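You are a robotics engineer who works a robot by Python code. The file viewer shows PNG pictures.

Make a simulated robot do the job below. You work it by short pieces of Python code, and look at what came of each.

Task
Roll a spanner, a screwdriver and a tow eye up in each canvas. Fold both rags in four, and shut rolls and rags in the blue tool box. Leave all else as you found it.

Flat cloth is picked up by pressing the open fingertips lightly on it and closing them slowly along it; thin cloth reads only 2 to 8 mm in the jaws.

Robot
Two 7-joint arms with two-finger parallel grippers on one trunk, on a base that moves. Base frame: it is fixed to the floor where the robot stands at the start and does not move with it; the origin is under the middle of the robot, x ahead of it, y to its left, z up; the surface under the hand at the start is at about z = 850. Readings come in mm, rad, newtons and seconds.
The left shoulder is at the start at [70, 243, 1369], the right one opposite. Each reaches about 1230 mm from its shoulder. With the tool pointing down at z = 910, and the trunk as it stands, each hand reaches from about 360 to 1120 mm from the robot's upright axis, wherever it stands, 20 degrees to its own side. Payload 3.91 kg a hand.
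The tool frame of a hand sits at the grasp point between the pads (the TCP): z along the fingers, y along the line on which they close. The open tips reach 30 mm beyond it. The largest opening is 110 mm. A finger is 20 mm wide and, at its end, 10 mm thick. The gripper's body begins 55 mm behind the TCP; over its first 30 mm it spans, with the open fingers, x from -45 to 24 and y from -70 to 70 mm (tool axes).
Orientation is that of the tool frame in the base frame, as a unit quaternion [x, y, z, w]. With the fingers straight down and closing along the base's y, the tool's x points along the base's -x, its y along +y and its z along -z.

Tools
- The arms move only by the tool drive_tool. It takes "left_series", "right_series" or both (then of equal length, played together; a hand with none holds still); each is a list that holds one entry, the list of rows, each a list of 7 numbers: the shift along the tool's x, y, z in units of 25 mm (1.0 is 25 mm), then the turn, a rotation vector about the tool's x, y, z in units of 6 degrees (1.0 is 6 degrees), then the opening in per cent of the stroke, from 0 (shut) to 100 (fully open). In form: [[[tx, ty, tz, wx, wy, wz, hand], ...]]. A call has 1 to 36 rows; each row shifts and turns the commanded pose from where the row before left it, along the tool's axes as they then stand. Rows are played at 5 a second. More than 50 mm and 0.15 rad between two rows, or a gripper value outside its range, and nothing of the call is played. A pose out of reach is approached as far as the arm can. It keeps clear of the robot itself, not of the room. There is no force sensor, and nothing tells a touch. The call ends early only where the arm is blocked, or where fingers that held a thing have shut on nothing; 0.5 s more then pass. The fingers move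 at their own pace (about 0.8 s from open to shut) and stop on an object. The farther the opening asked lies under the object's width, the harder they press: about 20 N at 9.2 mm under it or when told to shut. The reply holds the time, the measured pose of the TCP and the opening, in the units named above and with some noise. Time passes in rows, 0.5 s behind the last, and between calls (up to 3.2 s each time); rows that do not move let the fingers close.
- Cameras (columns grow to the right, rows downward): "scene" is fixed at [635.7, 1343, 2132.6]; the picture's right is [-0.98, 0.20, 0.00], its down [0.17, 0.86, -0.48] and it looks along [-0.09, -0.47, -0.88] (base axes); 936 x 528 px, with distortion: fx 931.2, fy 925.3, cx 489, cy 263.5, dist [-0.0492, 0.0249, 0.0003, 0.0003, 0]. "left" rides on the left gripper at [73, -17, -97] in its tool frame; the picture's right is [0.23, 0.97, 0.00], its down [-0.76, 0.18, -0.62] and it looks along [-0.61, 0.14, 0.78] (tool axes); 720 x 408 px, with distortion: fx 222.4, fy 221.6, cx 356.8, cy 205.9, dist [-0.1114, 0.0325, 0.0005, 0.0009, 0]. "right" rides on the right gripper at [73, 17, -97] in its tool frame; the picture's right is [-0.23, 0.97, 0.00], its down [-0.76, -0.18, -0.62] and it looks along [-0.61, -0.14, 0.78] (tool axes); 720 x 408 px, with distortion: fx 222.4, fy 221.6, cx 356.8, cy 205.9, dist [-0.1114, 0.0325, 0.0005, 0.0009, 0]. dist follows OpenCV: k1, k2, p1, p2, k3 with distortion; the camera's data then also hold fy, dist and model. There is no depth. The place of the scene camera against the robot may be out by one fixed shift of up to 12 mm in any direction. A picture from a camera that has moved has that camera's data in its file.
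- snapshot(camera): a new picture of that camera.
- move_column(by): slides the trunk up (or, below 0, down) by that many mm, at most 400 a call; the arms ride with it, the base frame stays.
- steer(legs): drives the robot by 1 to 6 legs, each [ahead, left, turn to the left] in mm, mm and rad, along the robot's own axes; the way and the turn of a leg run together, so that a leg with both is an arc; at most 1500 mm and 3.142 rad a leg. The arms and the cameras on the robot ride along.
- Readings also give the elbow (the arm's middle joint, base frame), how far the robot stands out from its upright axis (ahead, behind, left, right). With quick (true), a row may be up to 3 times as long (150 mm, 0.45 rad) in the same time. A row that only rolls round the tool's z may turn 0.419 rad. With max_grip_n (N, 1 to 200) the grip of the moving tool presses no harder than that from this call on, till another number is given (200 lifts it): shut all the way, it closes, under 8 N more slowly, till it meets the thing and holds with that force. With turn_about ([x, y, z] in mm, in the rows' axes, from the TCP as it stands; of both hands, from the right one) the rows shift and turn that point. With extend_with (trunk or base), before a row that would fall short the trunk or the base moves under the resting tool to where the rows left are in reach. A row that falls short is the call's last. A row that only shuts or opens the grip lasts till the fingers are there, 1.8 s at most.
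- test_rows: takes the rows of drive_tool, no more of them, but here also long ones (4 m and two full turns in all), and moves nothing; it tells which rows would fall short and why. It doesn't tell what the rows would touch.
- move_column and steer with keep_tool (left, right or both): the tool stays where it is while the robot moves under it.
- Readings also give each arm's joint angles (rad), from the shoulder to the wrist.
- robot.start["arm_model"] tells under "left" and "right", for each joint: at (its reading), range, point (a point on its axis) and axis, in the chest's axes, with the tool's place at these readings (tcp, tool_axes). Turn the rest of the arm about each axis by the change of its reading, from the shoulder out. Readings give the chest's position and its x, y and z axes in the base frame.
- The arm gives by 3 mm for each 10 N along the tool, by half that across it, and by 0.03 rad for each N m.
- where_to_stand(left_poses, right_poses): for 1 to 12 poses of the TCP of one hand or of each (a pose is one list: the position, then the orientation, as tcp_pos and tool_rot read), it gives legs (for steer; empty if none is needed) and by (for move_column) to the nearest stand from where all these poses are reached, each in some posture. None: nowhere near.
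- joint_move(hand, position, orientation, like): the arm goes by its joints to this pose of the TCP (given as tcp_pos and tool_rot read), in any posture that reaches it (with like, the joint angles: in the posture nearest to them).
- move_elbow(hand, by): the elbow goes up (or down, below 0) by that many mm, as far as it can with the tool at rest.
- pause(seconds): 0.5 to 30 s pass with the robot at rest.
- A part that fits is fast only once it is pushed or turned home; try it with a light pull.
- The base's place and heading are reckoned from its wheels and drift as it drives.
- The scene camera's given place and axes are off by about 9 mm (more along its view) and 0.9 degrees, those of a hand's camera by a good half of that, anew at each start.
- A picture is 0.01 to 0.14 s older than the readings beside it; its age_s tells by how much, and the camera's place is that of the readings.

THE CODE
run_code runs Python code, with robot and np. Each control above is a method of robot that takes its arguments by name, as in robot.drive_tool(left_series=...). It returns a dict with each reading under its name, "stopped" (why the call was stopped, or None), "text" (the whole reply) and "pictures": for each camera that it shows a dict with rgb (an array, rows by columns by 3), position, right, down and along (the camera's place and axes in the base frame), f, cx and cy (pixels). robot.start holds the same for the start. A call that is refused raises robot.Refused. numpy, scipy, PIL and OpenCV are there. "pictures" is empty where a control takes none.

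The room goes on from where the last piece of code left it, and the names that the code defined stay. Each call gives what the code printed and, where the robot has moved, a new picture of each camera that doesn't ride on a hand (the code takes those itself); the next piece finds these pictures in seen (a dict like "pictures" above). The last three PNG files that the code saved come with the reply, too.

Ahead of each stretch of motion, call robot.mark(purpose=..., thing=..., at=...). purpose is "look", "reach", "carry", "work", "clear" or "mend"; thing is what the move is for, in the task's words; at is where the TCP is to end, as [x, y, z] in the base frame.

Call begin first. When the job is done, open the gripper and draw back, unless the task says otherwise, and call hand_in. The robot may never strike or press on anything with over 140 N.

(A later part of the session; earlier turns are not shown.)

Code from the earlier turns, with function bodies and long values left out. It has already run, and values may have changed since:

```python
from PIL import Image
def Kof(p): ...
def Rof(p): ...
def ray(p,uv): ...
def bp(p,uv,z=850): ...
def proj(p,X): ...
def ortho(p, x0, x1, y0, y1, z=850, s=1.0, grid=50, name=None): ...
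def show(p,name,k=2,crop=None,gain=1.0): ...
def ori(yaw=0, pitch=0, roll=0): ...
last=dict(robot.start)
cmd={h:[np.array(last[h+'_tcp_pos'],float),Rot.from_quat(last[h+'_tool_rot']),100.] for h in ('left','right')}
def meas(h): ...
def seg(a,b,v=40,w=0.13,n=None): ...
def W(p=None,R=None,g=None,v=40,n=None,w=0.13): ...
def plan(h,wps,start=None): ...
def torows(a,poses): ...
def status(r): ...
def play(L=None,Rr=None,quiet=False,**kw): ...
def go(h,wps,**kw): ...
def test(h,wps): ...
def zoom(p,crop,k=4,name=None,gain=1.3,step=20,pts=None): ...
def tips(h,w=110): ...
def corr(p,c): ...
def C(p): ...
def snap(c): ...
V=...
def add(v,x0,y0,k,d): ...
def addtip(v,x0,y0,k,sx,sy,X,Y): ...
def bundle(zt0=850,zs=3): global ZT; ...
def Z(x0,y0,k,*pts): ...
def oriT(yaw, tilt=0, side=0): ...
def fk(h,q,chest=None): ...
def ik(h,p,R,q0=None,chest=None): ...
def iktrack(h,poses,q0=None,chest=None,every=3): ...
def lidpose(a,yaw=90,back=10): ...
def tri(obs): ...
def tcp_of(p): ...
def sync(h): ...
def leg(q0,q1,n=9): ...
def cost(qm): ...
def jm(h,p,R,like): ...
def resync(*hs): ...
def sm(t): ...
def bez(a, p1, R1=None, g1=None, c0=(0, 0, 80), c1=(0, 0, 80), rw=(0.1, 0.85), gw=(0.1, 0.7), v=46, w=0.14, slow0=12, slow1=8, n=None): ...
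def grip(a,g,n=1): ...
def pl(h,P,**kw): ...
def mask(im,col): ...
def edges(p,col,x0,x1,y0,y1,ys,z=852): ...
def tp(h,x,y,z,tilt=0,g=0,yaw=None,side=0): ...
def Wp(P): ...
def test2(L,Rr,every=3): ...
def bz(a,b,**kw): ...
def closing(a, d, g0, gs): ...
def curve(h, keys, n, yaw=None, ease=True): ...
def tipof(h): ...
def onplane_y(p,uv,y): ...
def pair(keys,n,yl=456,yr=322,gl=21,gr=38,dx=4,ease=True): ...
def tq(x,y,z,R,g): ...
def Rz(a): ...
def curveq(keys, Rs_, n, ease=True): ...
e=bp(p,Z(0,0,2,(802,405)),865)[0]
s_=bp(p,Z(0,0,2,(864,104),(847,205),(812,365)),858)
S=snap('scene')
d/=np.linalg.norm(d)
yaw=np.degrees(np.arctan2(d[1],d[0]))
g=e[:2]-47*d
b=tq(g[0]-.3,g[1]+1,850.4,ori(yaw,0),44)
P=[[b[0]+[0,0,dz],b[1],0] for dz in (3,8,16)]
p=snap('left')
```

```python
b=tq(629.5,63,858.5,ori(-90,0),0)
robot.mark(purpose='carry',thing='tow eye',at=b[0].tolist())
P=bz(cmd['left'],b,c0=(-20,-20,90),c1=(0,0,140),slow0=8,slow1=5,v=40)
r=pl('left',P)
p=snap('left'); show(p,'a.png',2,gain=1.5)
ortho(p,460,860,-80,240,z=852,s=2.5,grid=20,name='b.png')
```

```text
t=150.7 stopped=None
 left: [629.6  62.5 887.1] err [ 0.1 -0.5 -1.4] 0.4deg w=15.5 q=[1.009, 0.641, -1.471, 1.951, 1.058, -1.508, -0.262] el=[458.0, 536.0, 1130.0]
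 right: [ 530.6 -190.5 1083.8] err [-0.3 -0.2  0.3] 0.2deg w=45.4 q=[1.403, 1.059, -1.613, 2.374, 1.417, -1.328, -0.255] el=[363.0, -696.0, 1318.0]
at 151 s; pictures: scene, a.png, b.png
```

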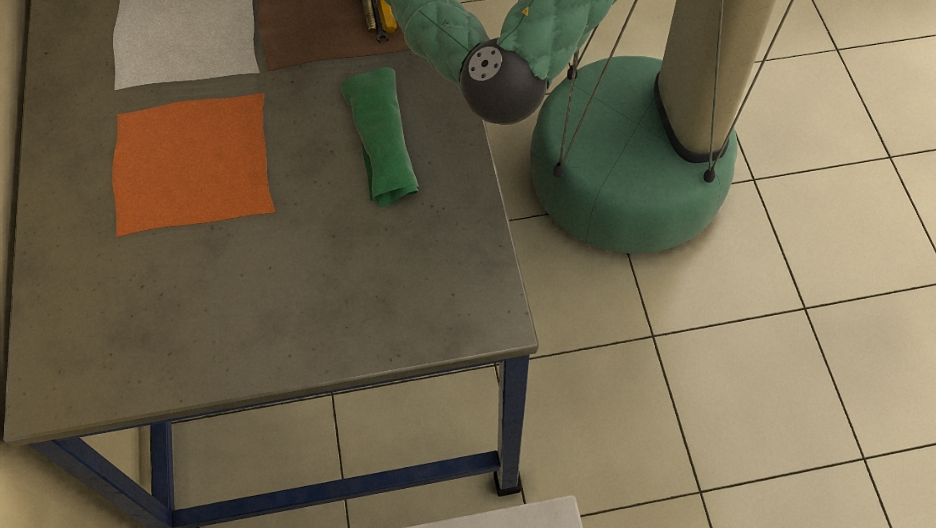

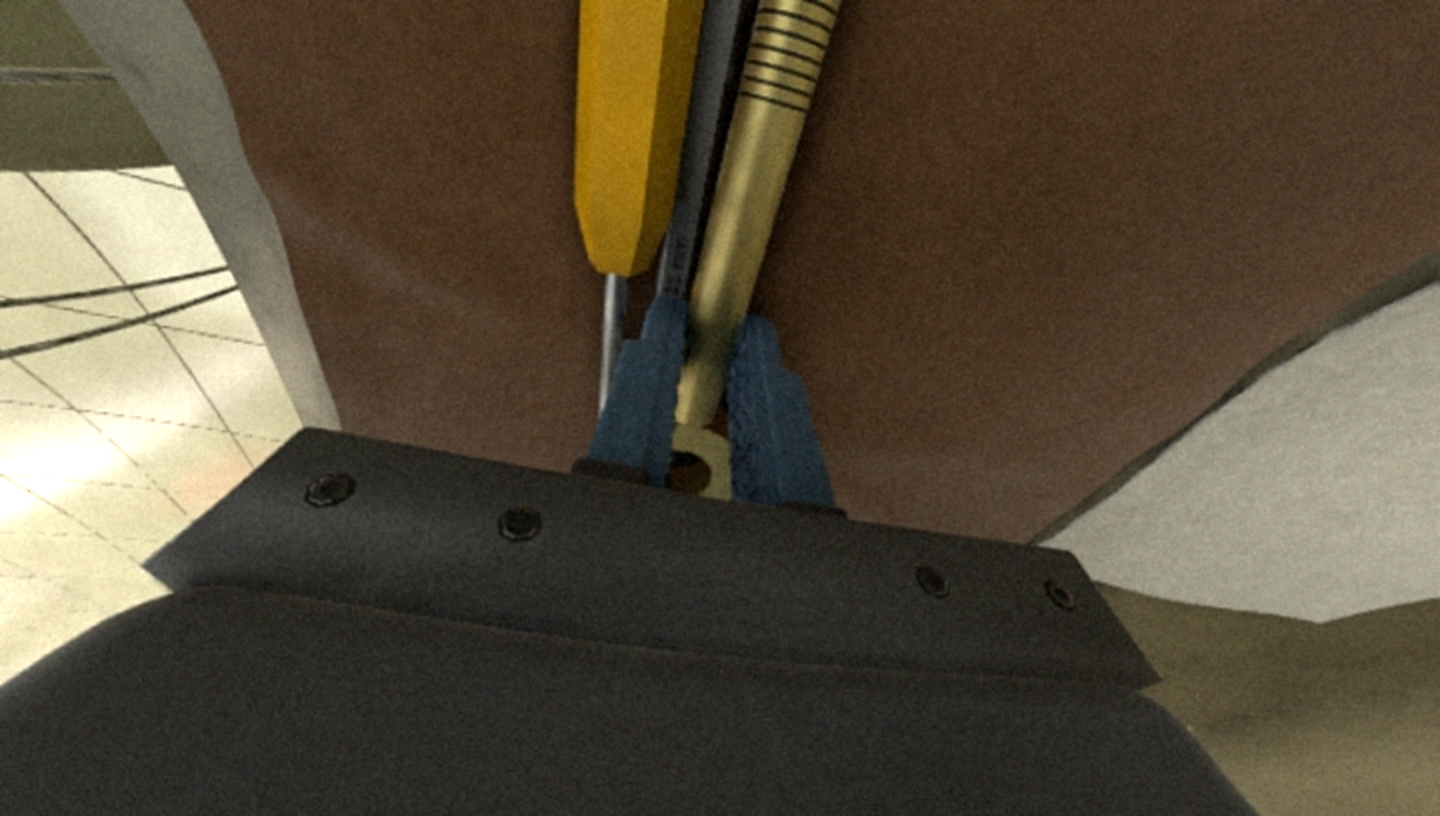

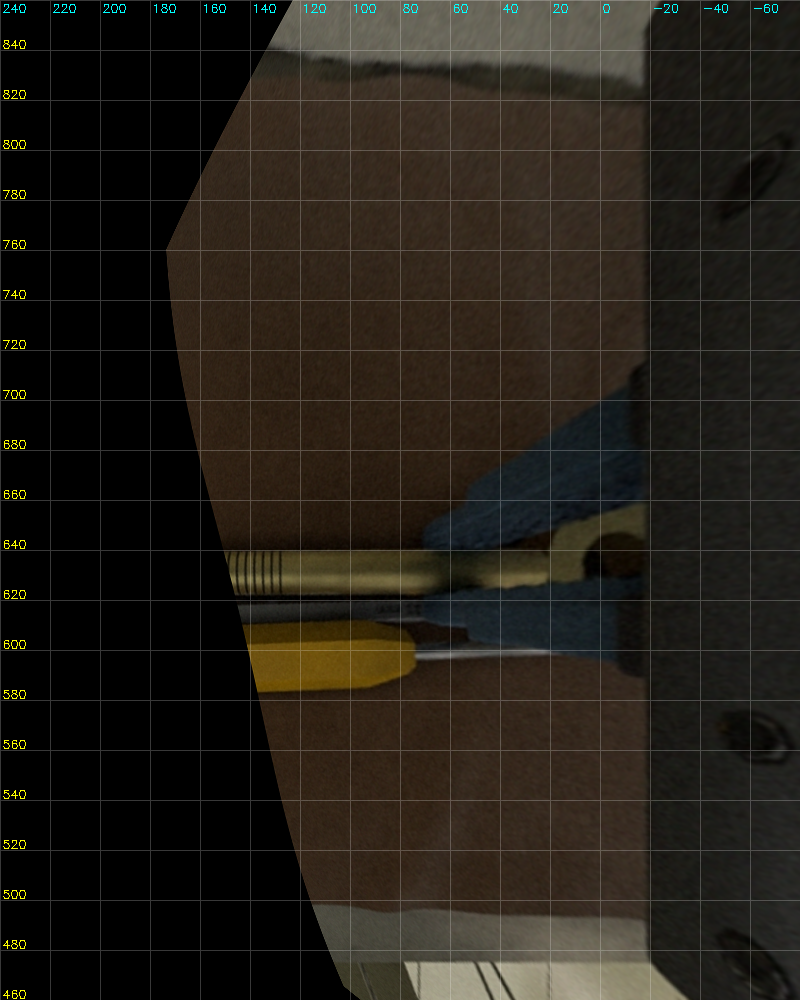

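```python
robot.mark(purpose='clear',thing='tow eye',at=[629.5,63,910])
r=go('left',[W(g=26,n=1)],quiet=True)
resync()
YL,YR=168,8
bl=tp('left',520.5,YL,856,0,40); br=tp('right',518,YR,856,0,40)
PL=bz(cmd['left'],bl,c0=(0,0,110),c1=(0,0,110),gw=(0.3,0.8))
PR=bz(cmd['right'],br,c0=(-10,130,0),c1=(0,0,150),slow0=15,n=len(PL)+1)
print(len(PL),len(PR))
if test2(PL,PR,2):
    robot.mark(purpose='reach',thing='canvas (brown), near edge',at=bl[0].tolist())
    r=play(PL,PR)
    pL=snap('left'); show(pL,'a.png',2,gain=1.5); pR=snap('right'); show(pR,'b.png',2,gain=1.3)
    a=ortho(pL,460,680,90,240,z=852,s=4,grid=20); b=ortho(pR,460,680,-100,50,z=852,s=4,grid=20)
    Image.fromarray(np.clip(np.hstack([a*1.6,b*1.3]),0,255).astype(np.uint8)).save('c.png')
```

```text
8 9
every row is in reach
t=154.2 stopped=None
 left: [520.5 168.2 885.6] err [ 0.   0.2 -0.4] 0.3deg w=40.0 q=[0.932, 0.894, -1.503, 2.217, 0.979, -1.47, -0.23] el=[367.0, 641.0, 1152.0]
 right: [517.8   8.8 886.4] err [-0.2  0.8  0.4] 0.2deg w=39.2 q=[1.22, 0.522, -1.819, 2.105, 1.079, -1.377, 0.101] el=[524.0, -481.0, 1193.0]
at 154 s; pictures: scene, a.png, b.png, c.png
```

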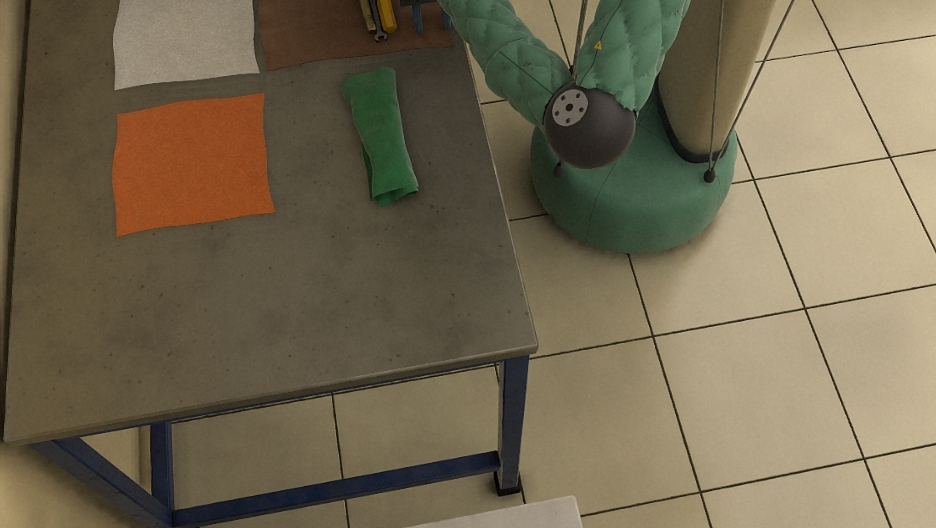

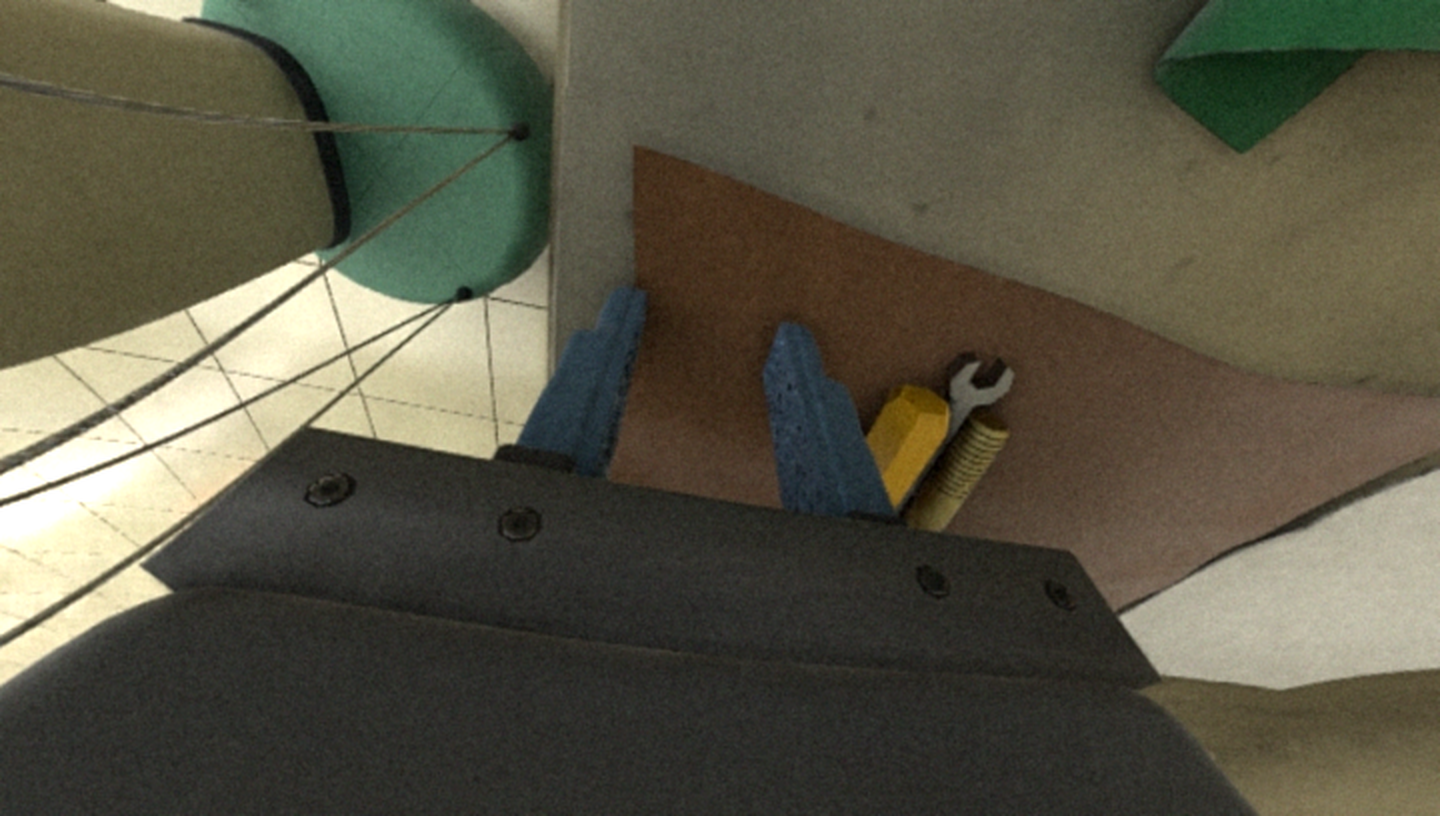

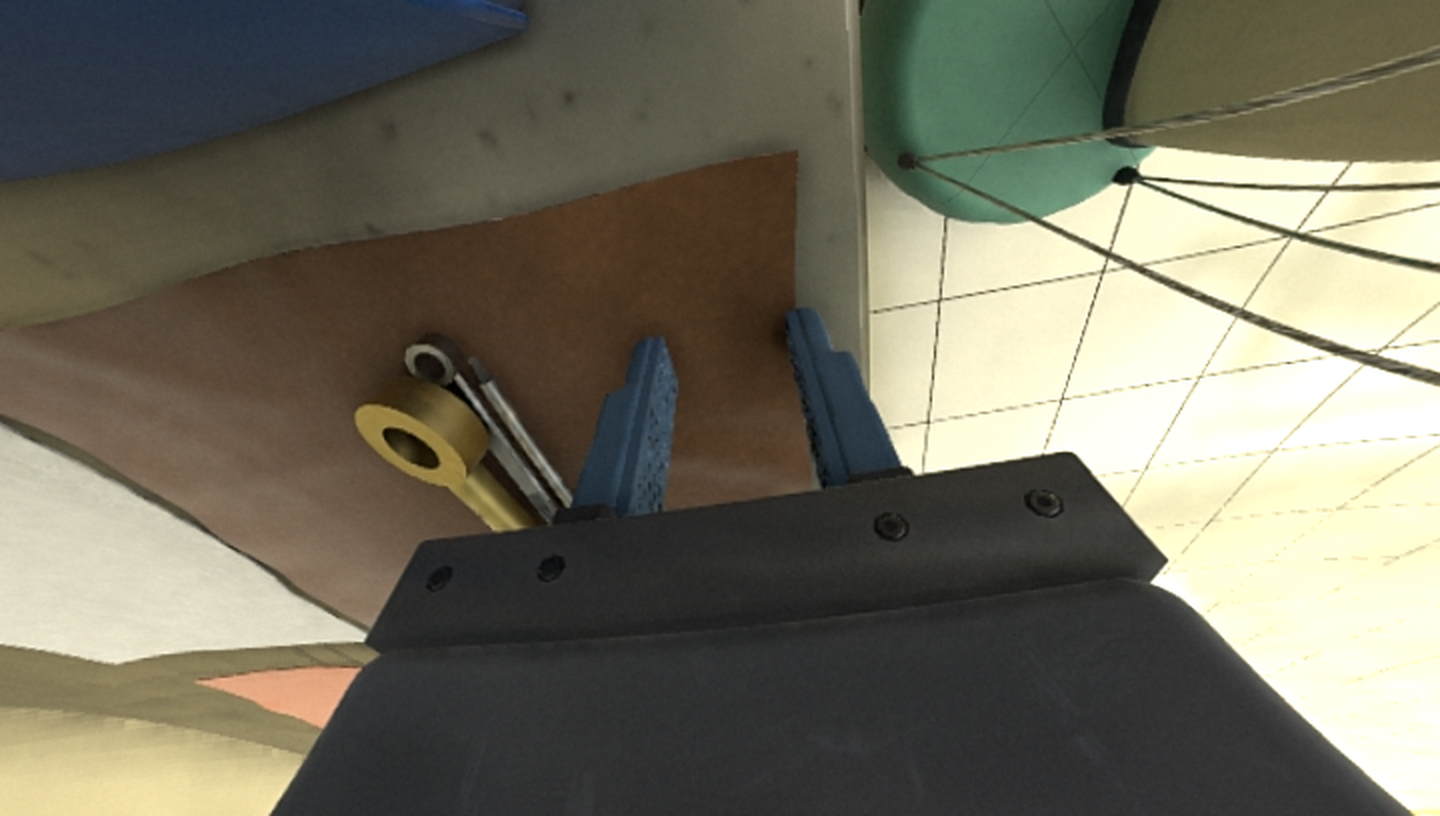

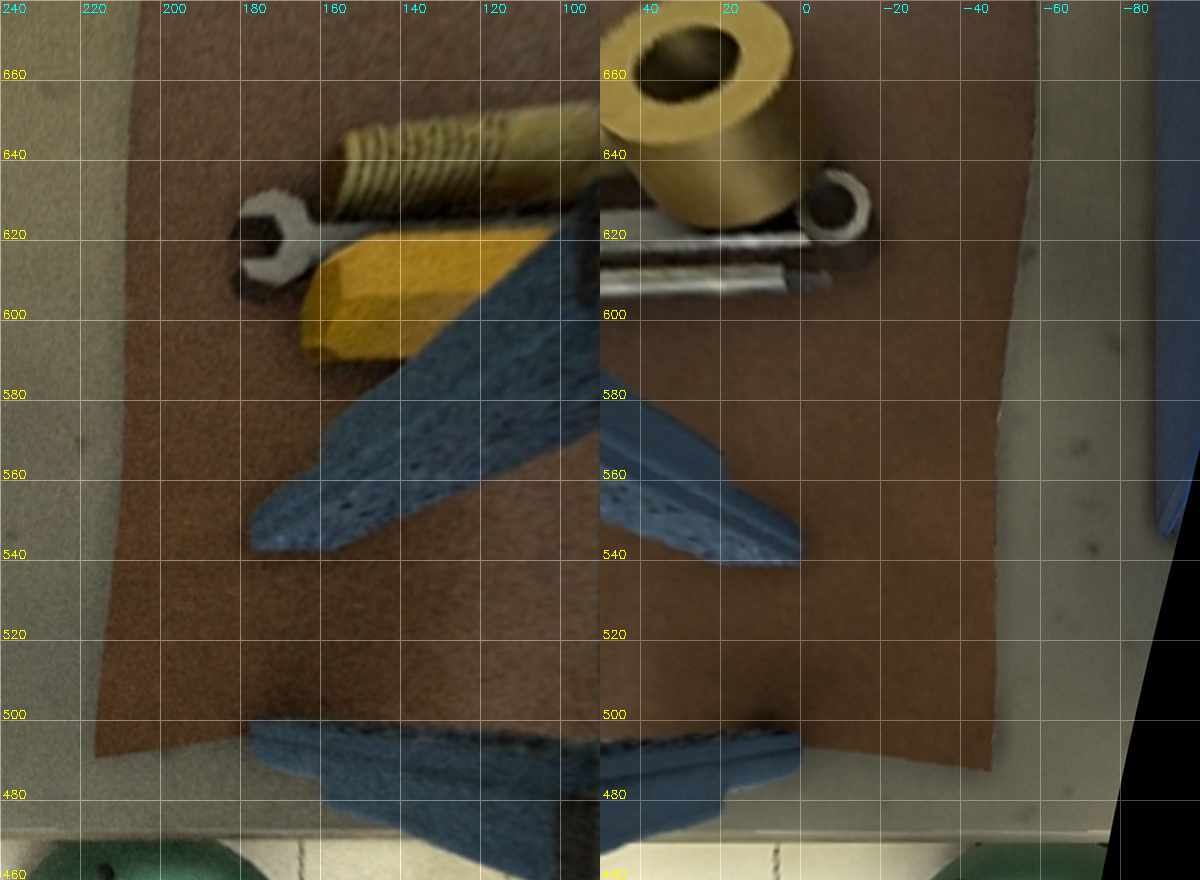

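```python
resync()
def pinch(bl,br,dl,dr,g0):
    gs=list(np.arange(g0-5,2,-5))+[0,0]
    PL=seg(cmd['left'],bl,n=2)+[bl]+closing(bl,dl,g0,gs); PR=seg(cmd['right'],br,n=2)+[br]+closing(br,dr,g0,gs)
    r=play(PL,PR,max_grip_n=20)
    return min(last['left_gripper_width'],last['right_gripper_width'])>1.5
ok=pinch(tp('left',522,YL,849.2,0,40),tp('right',519.5,YR,849.2,0,40),[.9,0,0],[.9,0,0],40)
if ok:
    xl,xr=tipof('left')[0],tipof('right')[0]
    PL=curve('left',[(xl,YL,849.2,0,0),(548,YL,875,-8,0),(568,YL,895,-22,0),(593,YL,899,-36,0),(620,YL,888,-48,0)],10)
    PR=curve('right',[(xr,YR,849.2,0,0),(547,YR,879,-8,0),(572,YR,902,-22,0),(606,YR,904,-36,0),(639,YR,888,-48,0)],10)
    if test2(PL,PR,2):
        robot.mark(purpose='work',thing='canvas (brown): roll its edge over the tools',at=PL[-1][0].tolist())
        r=play(PL,PR)
pL=snap('left'); show(pL,'a.png',2,gain=1.5); pR=snap('right'); show(pR,'b.png',2,gain=1.3)
```

```text
t=156.9 stopped=None
 left: [539.3 167.5 881.6] err [-0.7 -0.5  2.4] 0.1deg w=2.5 q=[0.939, 0.878, -1.494, 2.171, 1.0, -1.464, -0.262] el=[374.0, 635.0, 1151.1]
 right: [536.2   8.  881.8] err [-1.3  0.   2.6] 0.2deg w=8.5 q=[1.222, 0.52, -1.812, 2.065, 1.091, -1.365, 0.058] el=[525.0, -480.0, 1194.0]
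every row is in reach
t=159.4 stopped=None
 left: [642.  167.2 908.8] err [-0.3 -0.8  0.7] 0.1deg w=2.5 q=[1.112, 0.665, -1.531, 1.607, 1.876, -1.822, -0.585] el=[472.0, 547.0, 1171.0]
 right: [661.2   8.  908. ] err [-0.1 -0.  -0.1] 0.3deg w=7.9 q=[1.199, 0.384, -1.646, 1.447, 1.984, -1.716, -0.494] el=[549.0, -411.0, 1179.0]
at 159 s; pictures: scene, a.png, b.png
```

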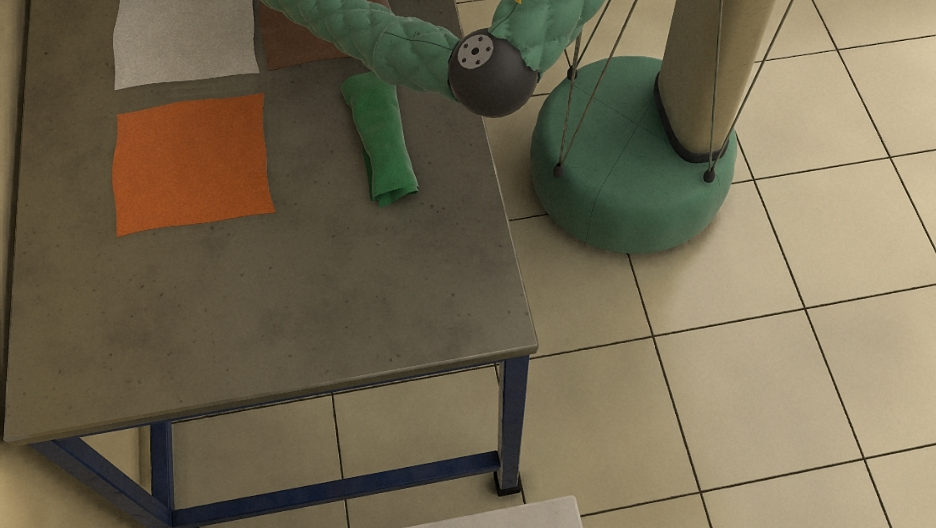

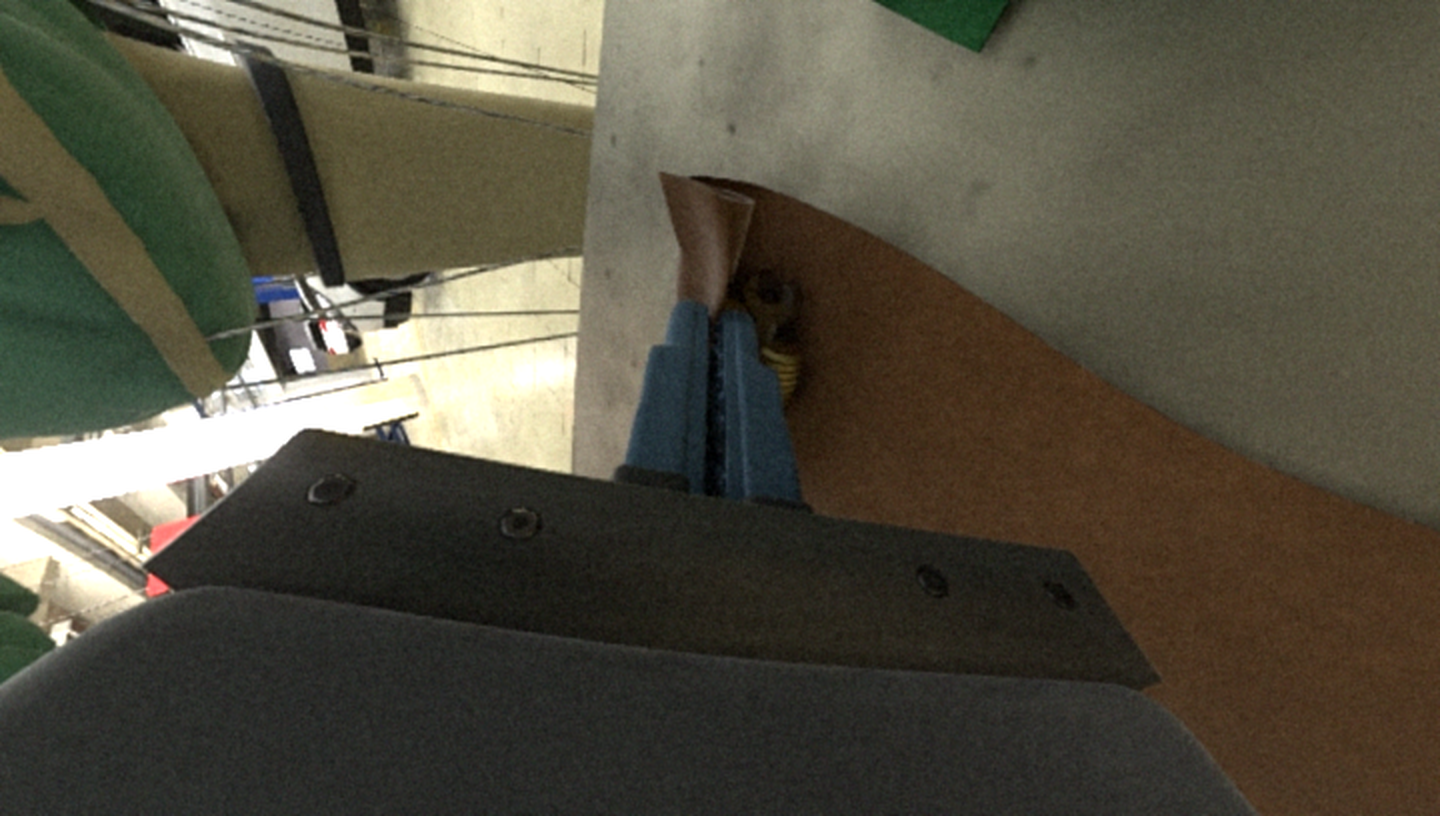

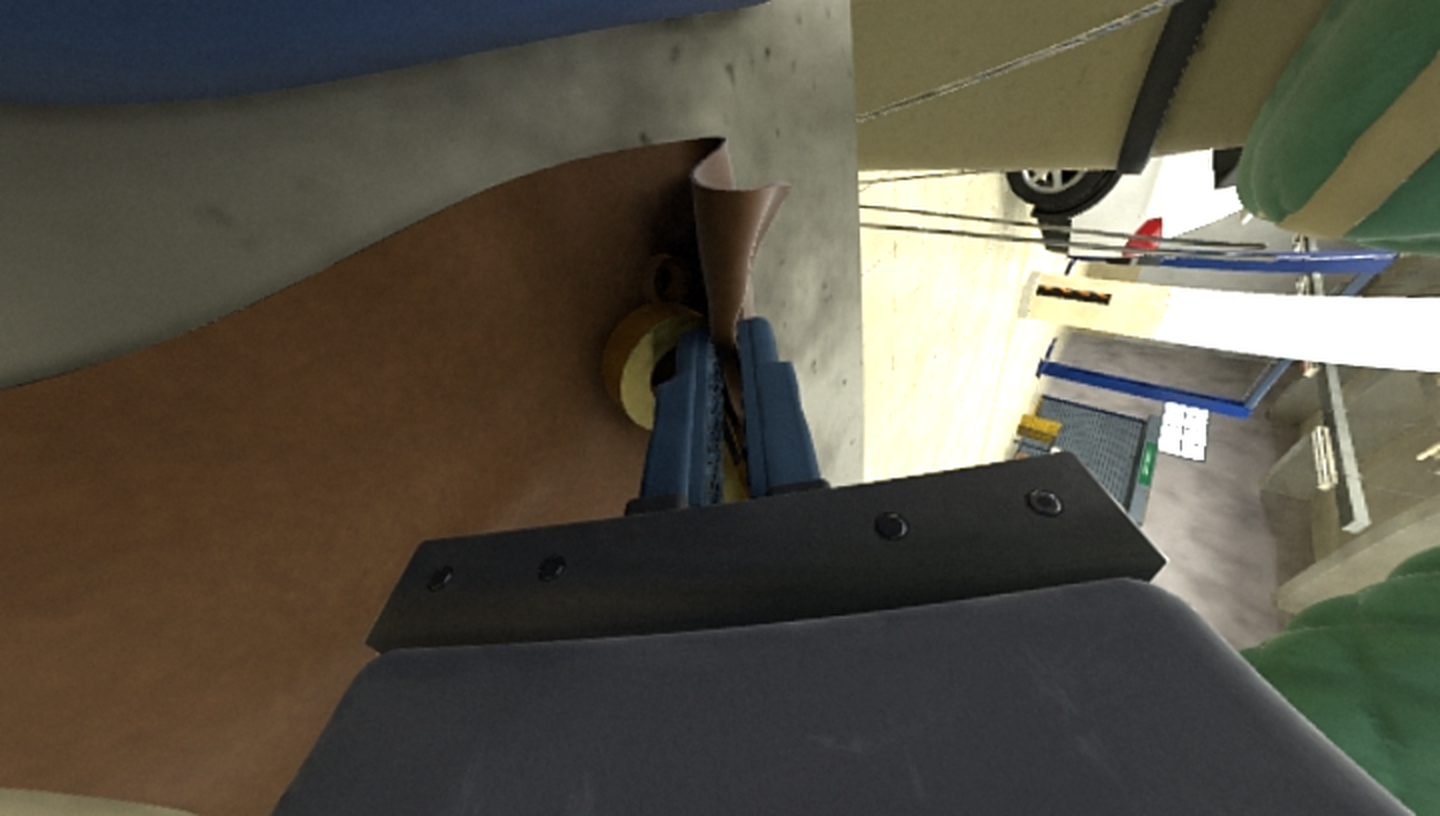

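```python
robot.mark(purpose='clear',thing='canvas (brown)',at=[740,YL,930])
PL=curve('left',[(620,YL,888,-48,0),(616,YL,896,-48,22),(642,YL,903,-42,26),(690,YL,912,-28,32),(745,YL,905,-12,40)],9)
PR=curve('right',[(639,YR,888,-48,0),(635,YR,896,-48,26),(658,YR,903,-42,30),(698,YR,912,-28,34),(745,YR,905,-12,40)],9)
r=play(PL,PR,quiet=True)
pL0=snap('left'); pR0=snap('right')
bl=tp('left',799,YL,856,0,40); br=tp('right',795,YR,856,0,40)
robot.mark(purpose='reach',thing='canvas (brown), far edge',at=bl[0].tolist())
PL=bz(cmd['left'],bl,c0=(30,0,-3),c1=(0,0,30),slow0=20,slow1=6,n=4,rw=(0,.8)); PR=bz(cmd['right'],br,c0=(30,0,-3),c1=(0,0,30),slow0=20,slow1=6,n=4,rw=(0,.8))
r=play(PL,PR)
pL=snap('left'); pR=snap('right')
def two(a,b,name,k=1.4):
    im=np.vstack([np.clip(a['rgb']*1.6,0,255),np.clip(b['rgb']*1.3,0,255)]).astype(np.uint8)
    Image.fromarray(im).resize((int(720*k),int(816*k)),Image.LANCZOS).save(name)
two(pL0,pR0,'a.png')
a=ortho(pL,700,880,90,240,z=852,s=4,grid=20); b=ortho(pR,700,880,-100,50,z=852,s=4,grid=20)
Image.fromarray(np.clip(np.hstack([a*1.6,b*1.3]),0,255).astype(np.uint8)).save('c.png')
```

```text
t=163.8 stopped=None
 left: [798.9 167.1 886.4] err [-0.1 -0.9  0.4] 0.3deg w=40.3 q=[1.197, 0.668, -1.573, 1.614, 1.251, -1.346, -0.588] el=[486.0, 549.0, 1205.0]
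 right: [794.    7.3 885.4] err [-1.  -0.7 -0.6] 0.4deg w=40.9 q=[1.3, 0.401, -1.726, 1.517, 1.323, -1.299, -0.4] el=[562.0, -420.0, 1226.0]
at 164 s; pictures: scene, a.png, c.png
```

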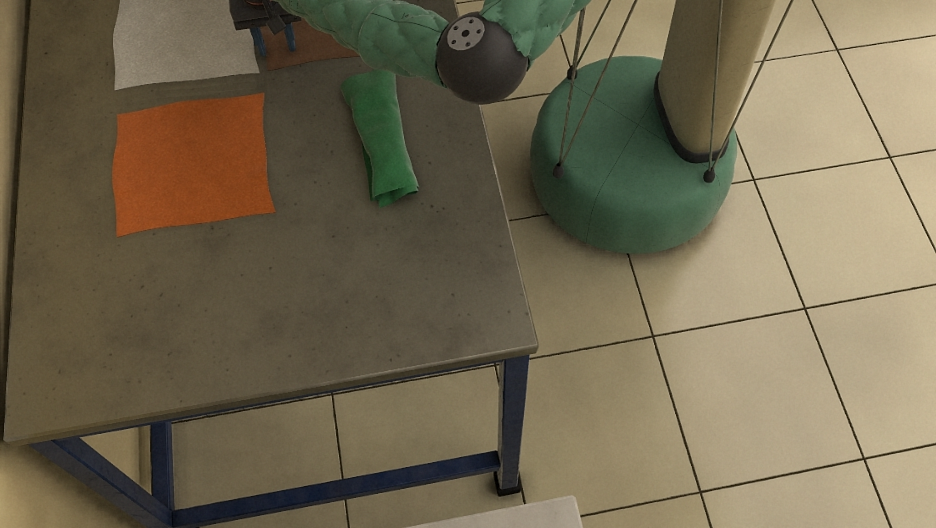

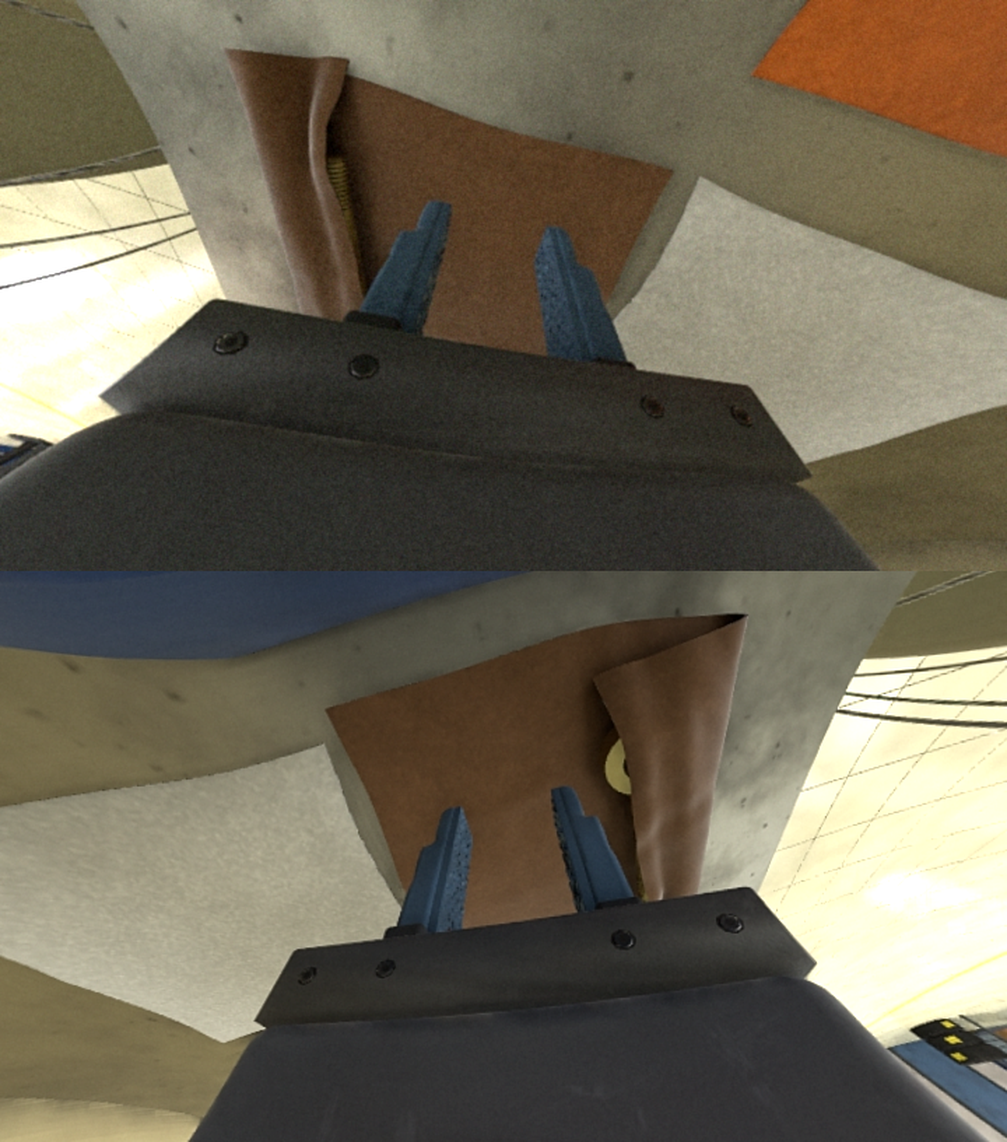

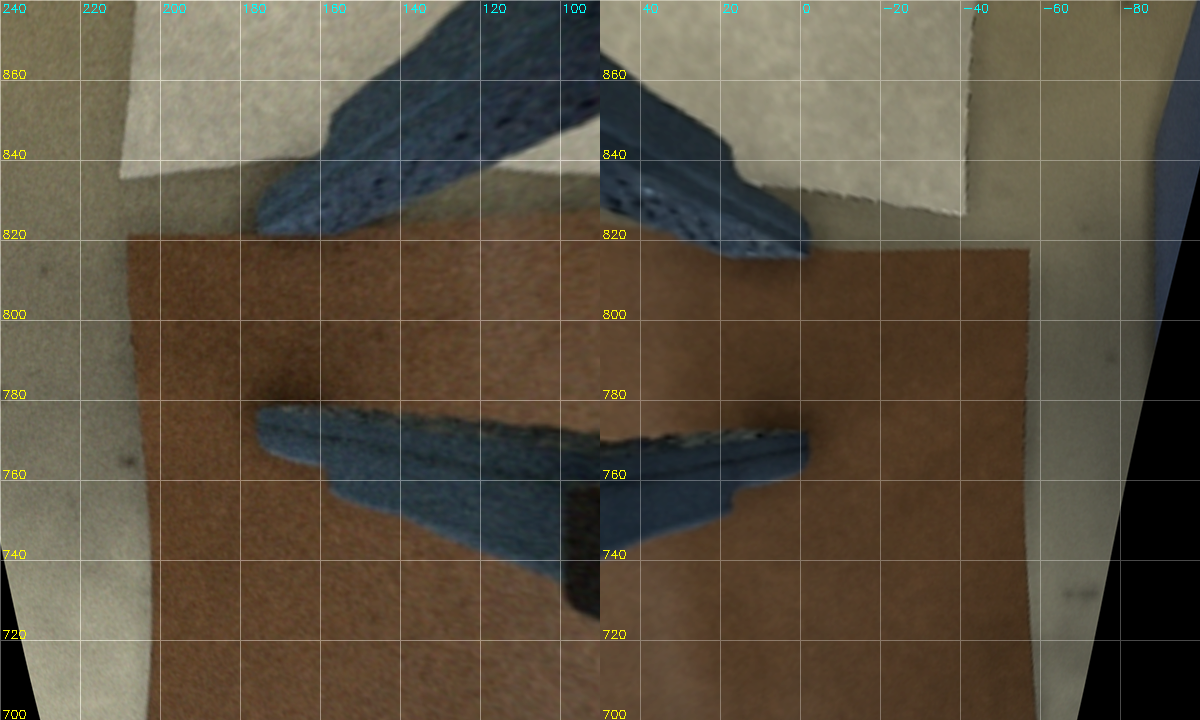

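```python
resync()
ok=pinch(tp('left',795,YL,849.2,0,40),tp('right',791.8,YR,849.2,0,40),[-.9,0,0],[-.9,0,0],40)
if ok:
    xl,xr=tipof('left')[0],tipof('right')[0]
    PL=curve('left',[(xl,YL,849.2,0,0),(764,YL+2,905,6,0),(710,YL+4,968,14,0),(637,YL+7,992,22,0),(567,YL+10,968,29,0),(524,YL+12,915,35,0),(511,YL+14,864,40,0)],18)
    PR=curve('right',[(xr,YR,849.2,0,0),(764,YR+2,898,6,0),(719,YR+4,948,14,0),(657,YR+7,969,22,0),(598,YR+10,950,29,0),(562,YR+12,908,35,0),(550,YR+14,864,40,0)],18)
    if test2(PL,PR,2):
        robot.mark(purpose='work',thing='canvas (brown): wind it round the tools',at=PL[-1][0].tolist())
        r=play(PL,PR)
pL=snap('left'); pR=snap('right'); two(pL,pR,'a.png',1.8)
S=snap('scene'); zoom(S,(280,0,520,100),5,'b.png',gain=1.8)
```

```text
t=166.6 stopped=None
 left: [777.7 167.7 881.7] err [ 0.7 -0.3  2.5] 0.4deg w=8.3 q=[1.182, 0.689, -1.576, 1.662, 1.229, -1.342, -0.559] el=[478.0, 558.0, 1201.0]
 right: [774.4   8.5 881.9] err [0.6 0.5 2.7] 0.4deg w=8.3 q=[1.299, 0.415, -1.742, 1.564, 1.302, -1.285, -0.361] el=[559.0, -427.0, 1225.0]
every row is in reach
t=170.7 stopped=None
 left: [492.3 181.6 889.4] err [ 0.6 -0.4  2.4] 0.7deg w=8.3 q=[0.925, 0.965, -1.794, 2.407, 0.03, -1.417, 0.12] el=[335.0, 667.0, 1159.0]
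 right: [530.1  23.7 889.4] err [-0.6  1.7  2.4] 0.3deg w=8.3 q=[1.225, 0.431, -2.014, 2.208, 0.295, -1.6, 0.433] el=[540.0, -438.1, 1182.0]
at 171 s; pictures: scene, a.png, b.png
```

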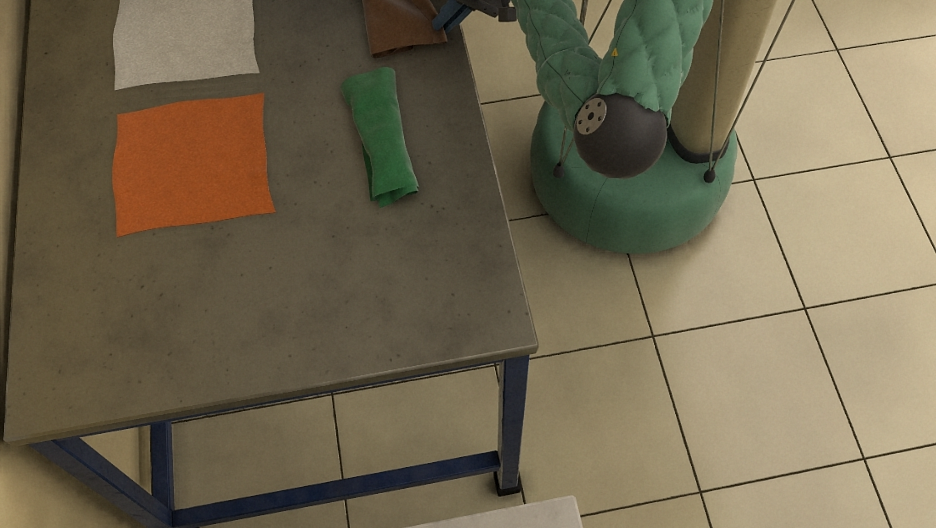

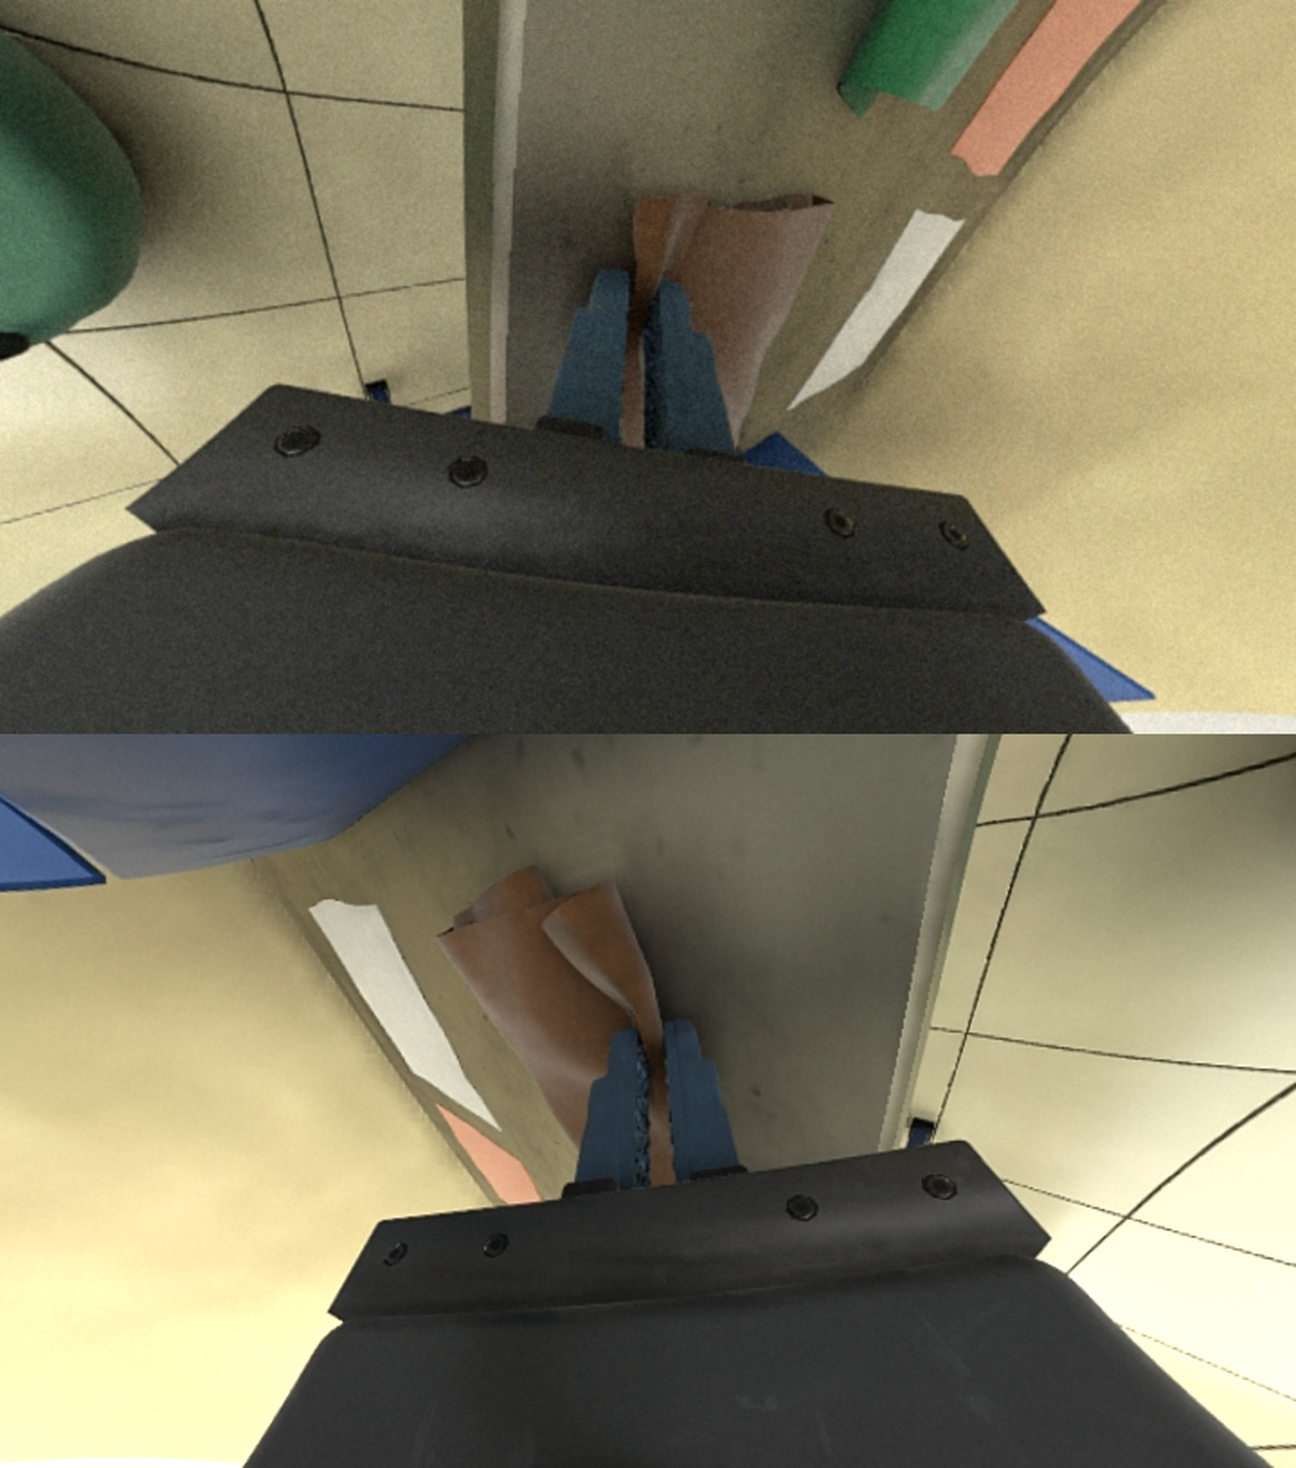

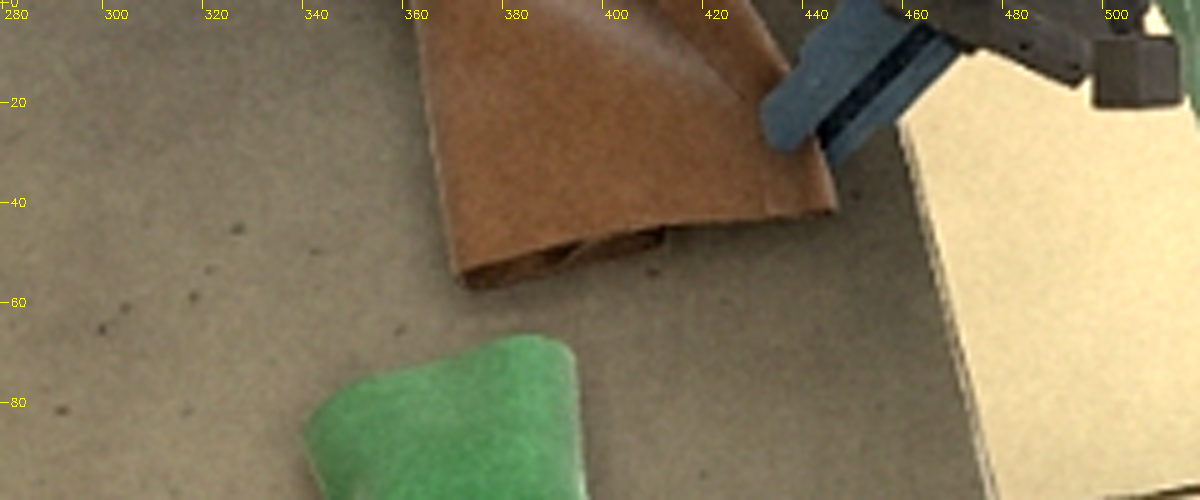

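```python
resync()
robot.mark(purpose='clear',thing='canvas (brown)',at=[500,160,960])
PL=curve('left',[(512,181.6,866.4,40,0),(517,181,873,38,28),(496,180,879,32,32),(482,176,902,20,44),(510,165,945,8,70)],9)
PR=curve('right',[(549.4,23.7,866.4,40,0),(555,23.7,873,40,28),(531,23.7,879,36,32),(510,23,902,24,46),(520,22,945,10,84)],9)
if test2(PL,PR,2): r=play(PL,PR)
pL=snap('left'); pR=snap('right'); two(pL,pR,'a.png',1.8)
S=snap('scene'); zoom(S,(280,0,520,100),5,'b.png',gain=1.8)
a=ortho(pL,440,720,80,260,z=860,s=3,grid=20); b=ortho(pR,440,720,-100,80,z=860,s=3,grid=20)
Image.fromarray(np.clip(np.hstack([a*1.6,b*1.3]),0,255).astype(np.uint8)).save('c.png')
```

```text
every row is in reach
t=173.5 stopped=None
 left: [505.3 165.7 972.1] err [-0.5  0.7 -2.6] 0.0deg w=69.7 q=[1.147, 0.934, -1.62, 2.386, 0.965, -1.482, -0.08] el=[390.0, 655.0, 1221.0]
 right: [516.2  20.1 972. ] err [ 1.4 -1.9 -2.5] 0.4deg w=84.4 q=[1.314, 0.506, -1.78, 2.238, 1.009, -1.491, 0.225] el=[542.0, -473.0, 1235.0]
at 174 s; pictures: scene, a.png, b.png, c.png
```

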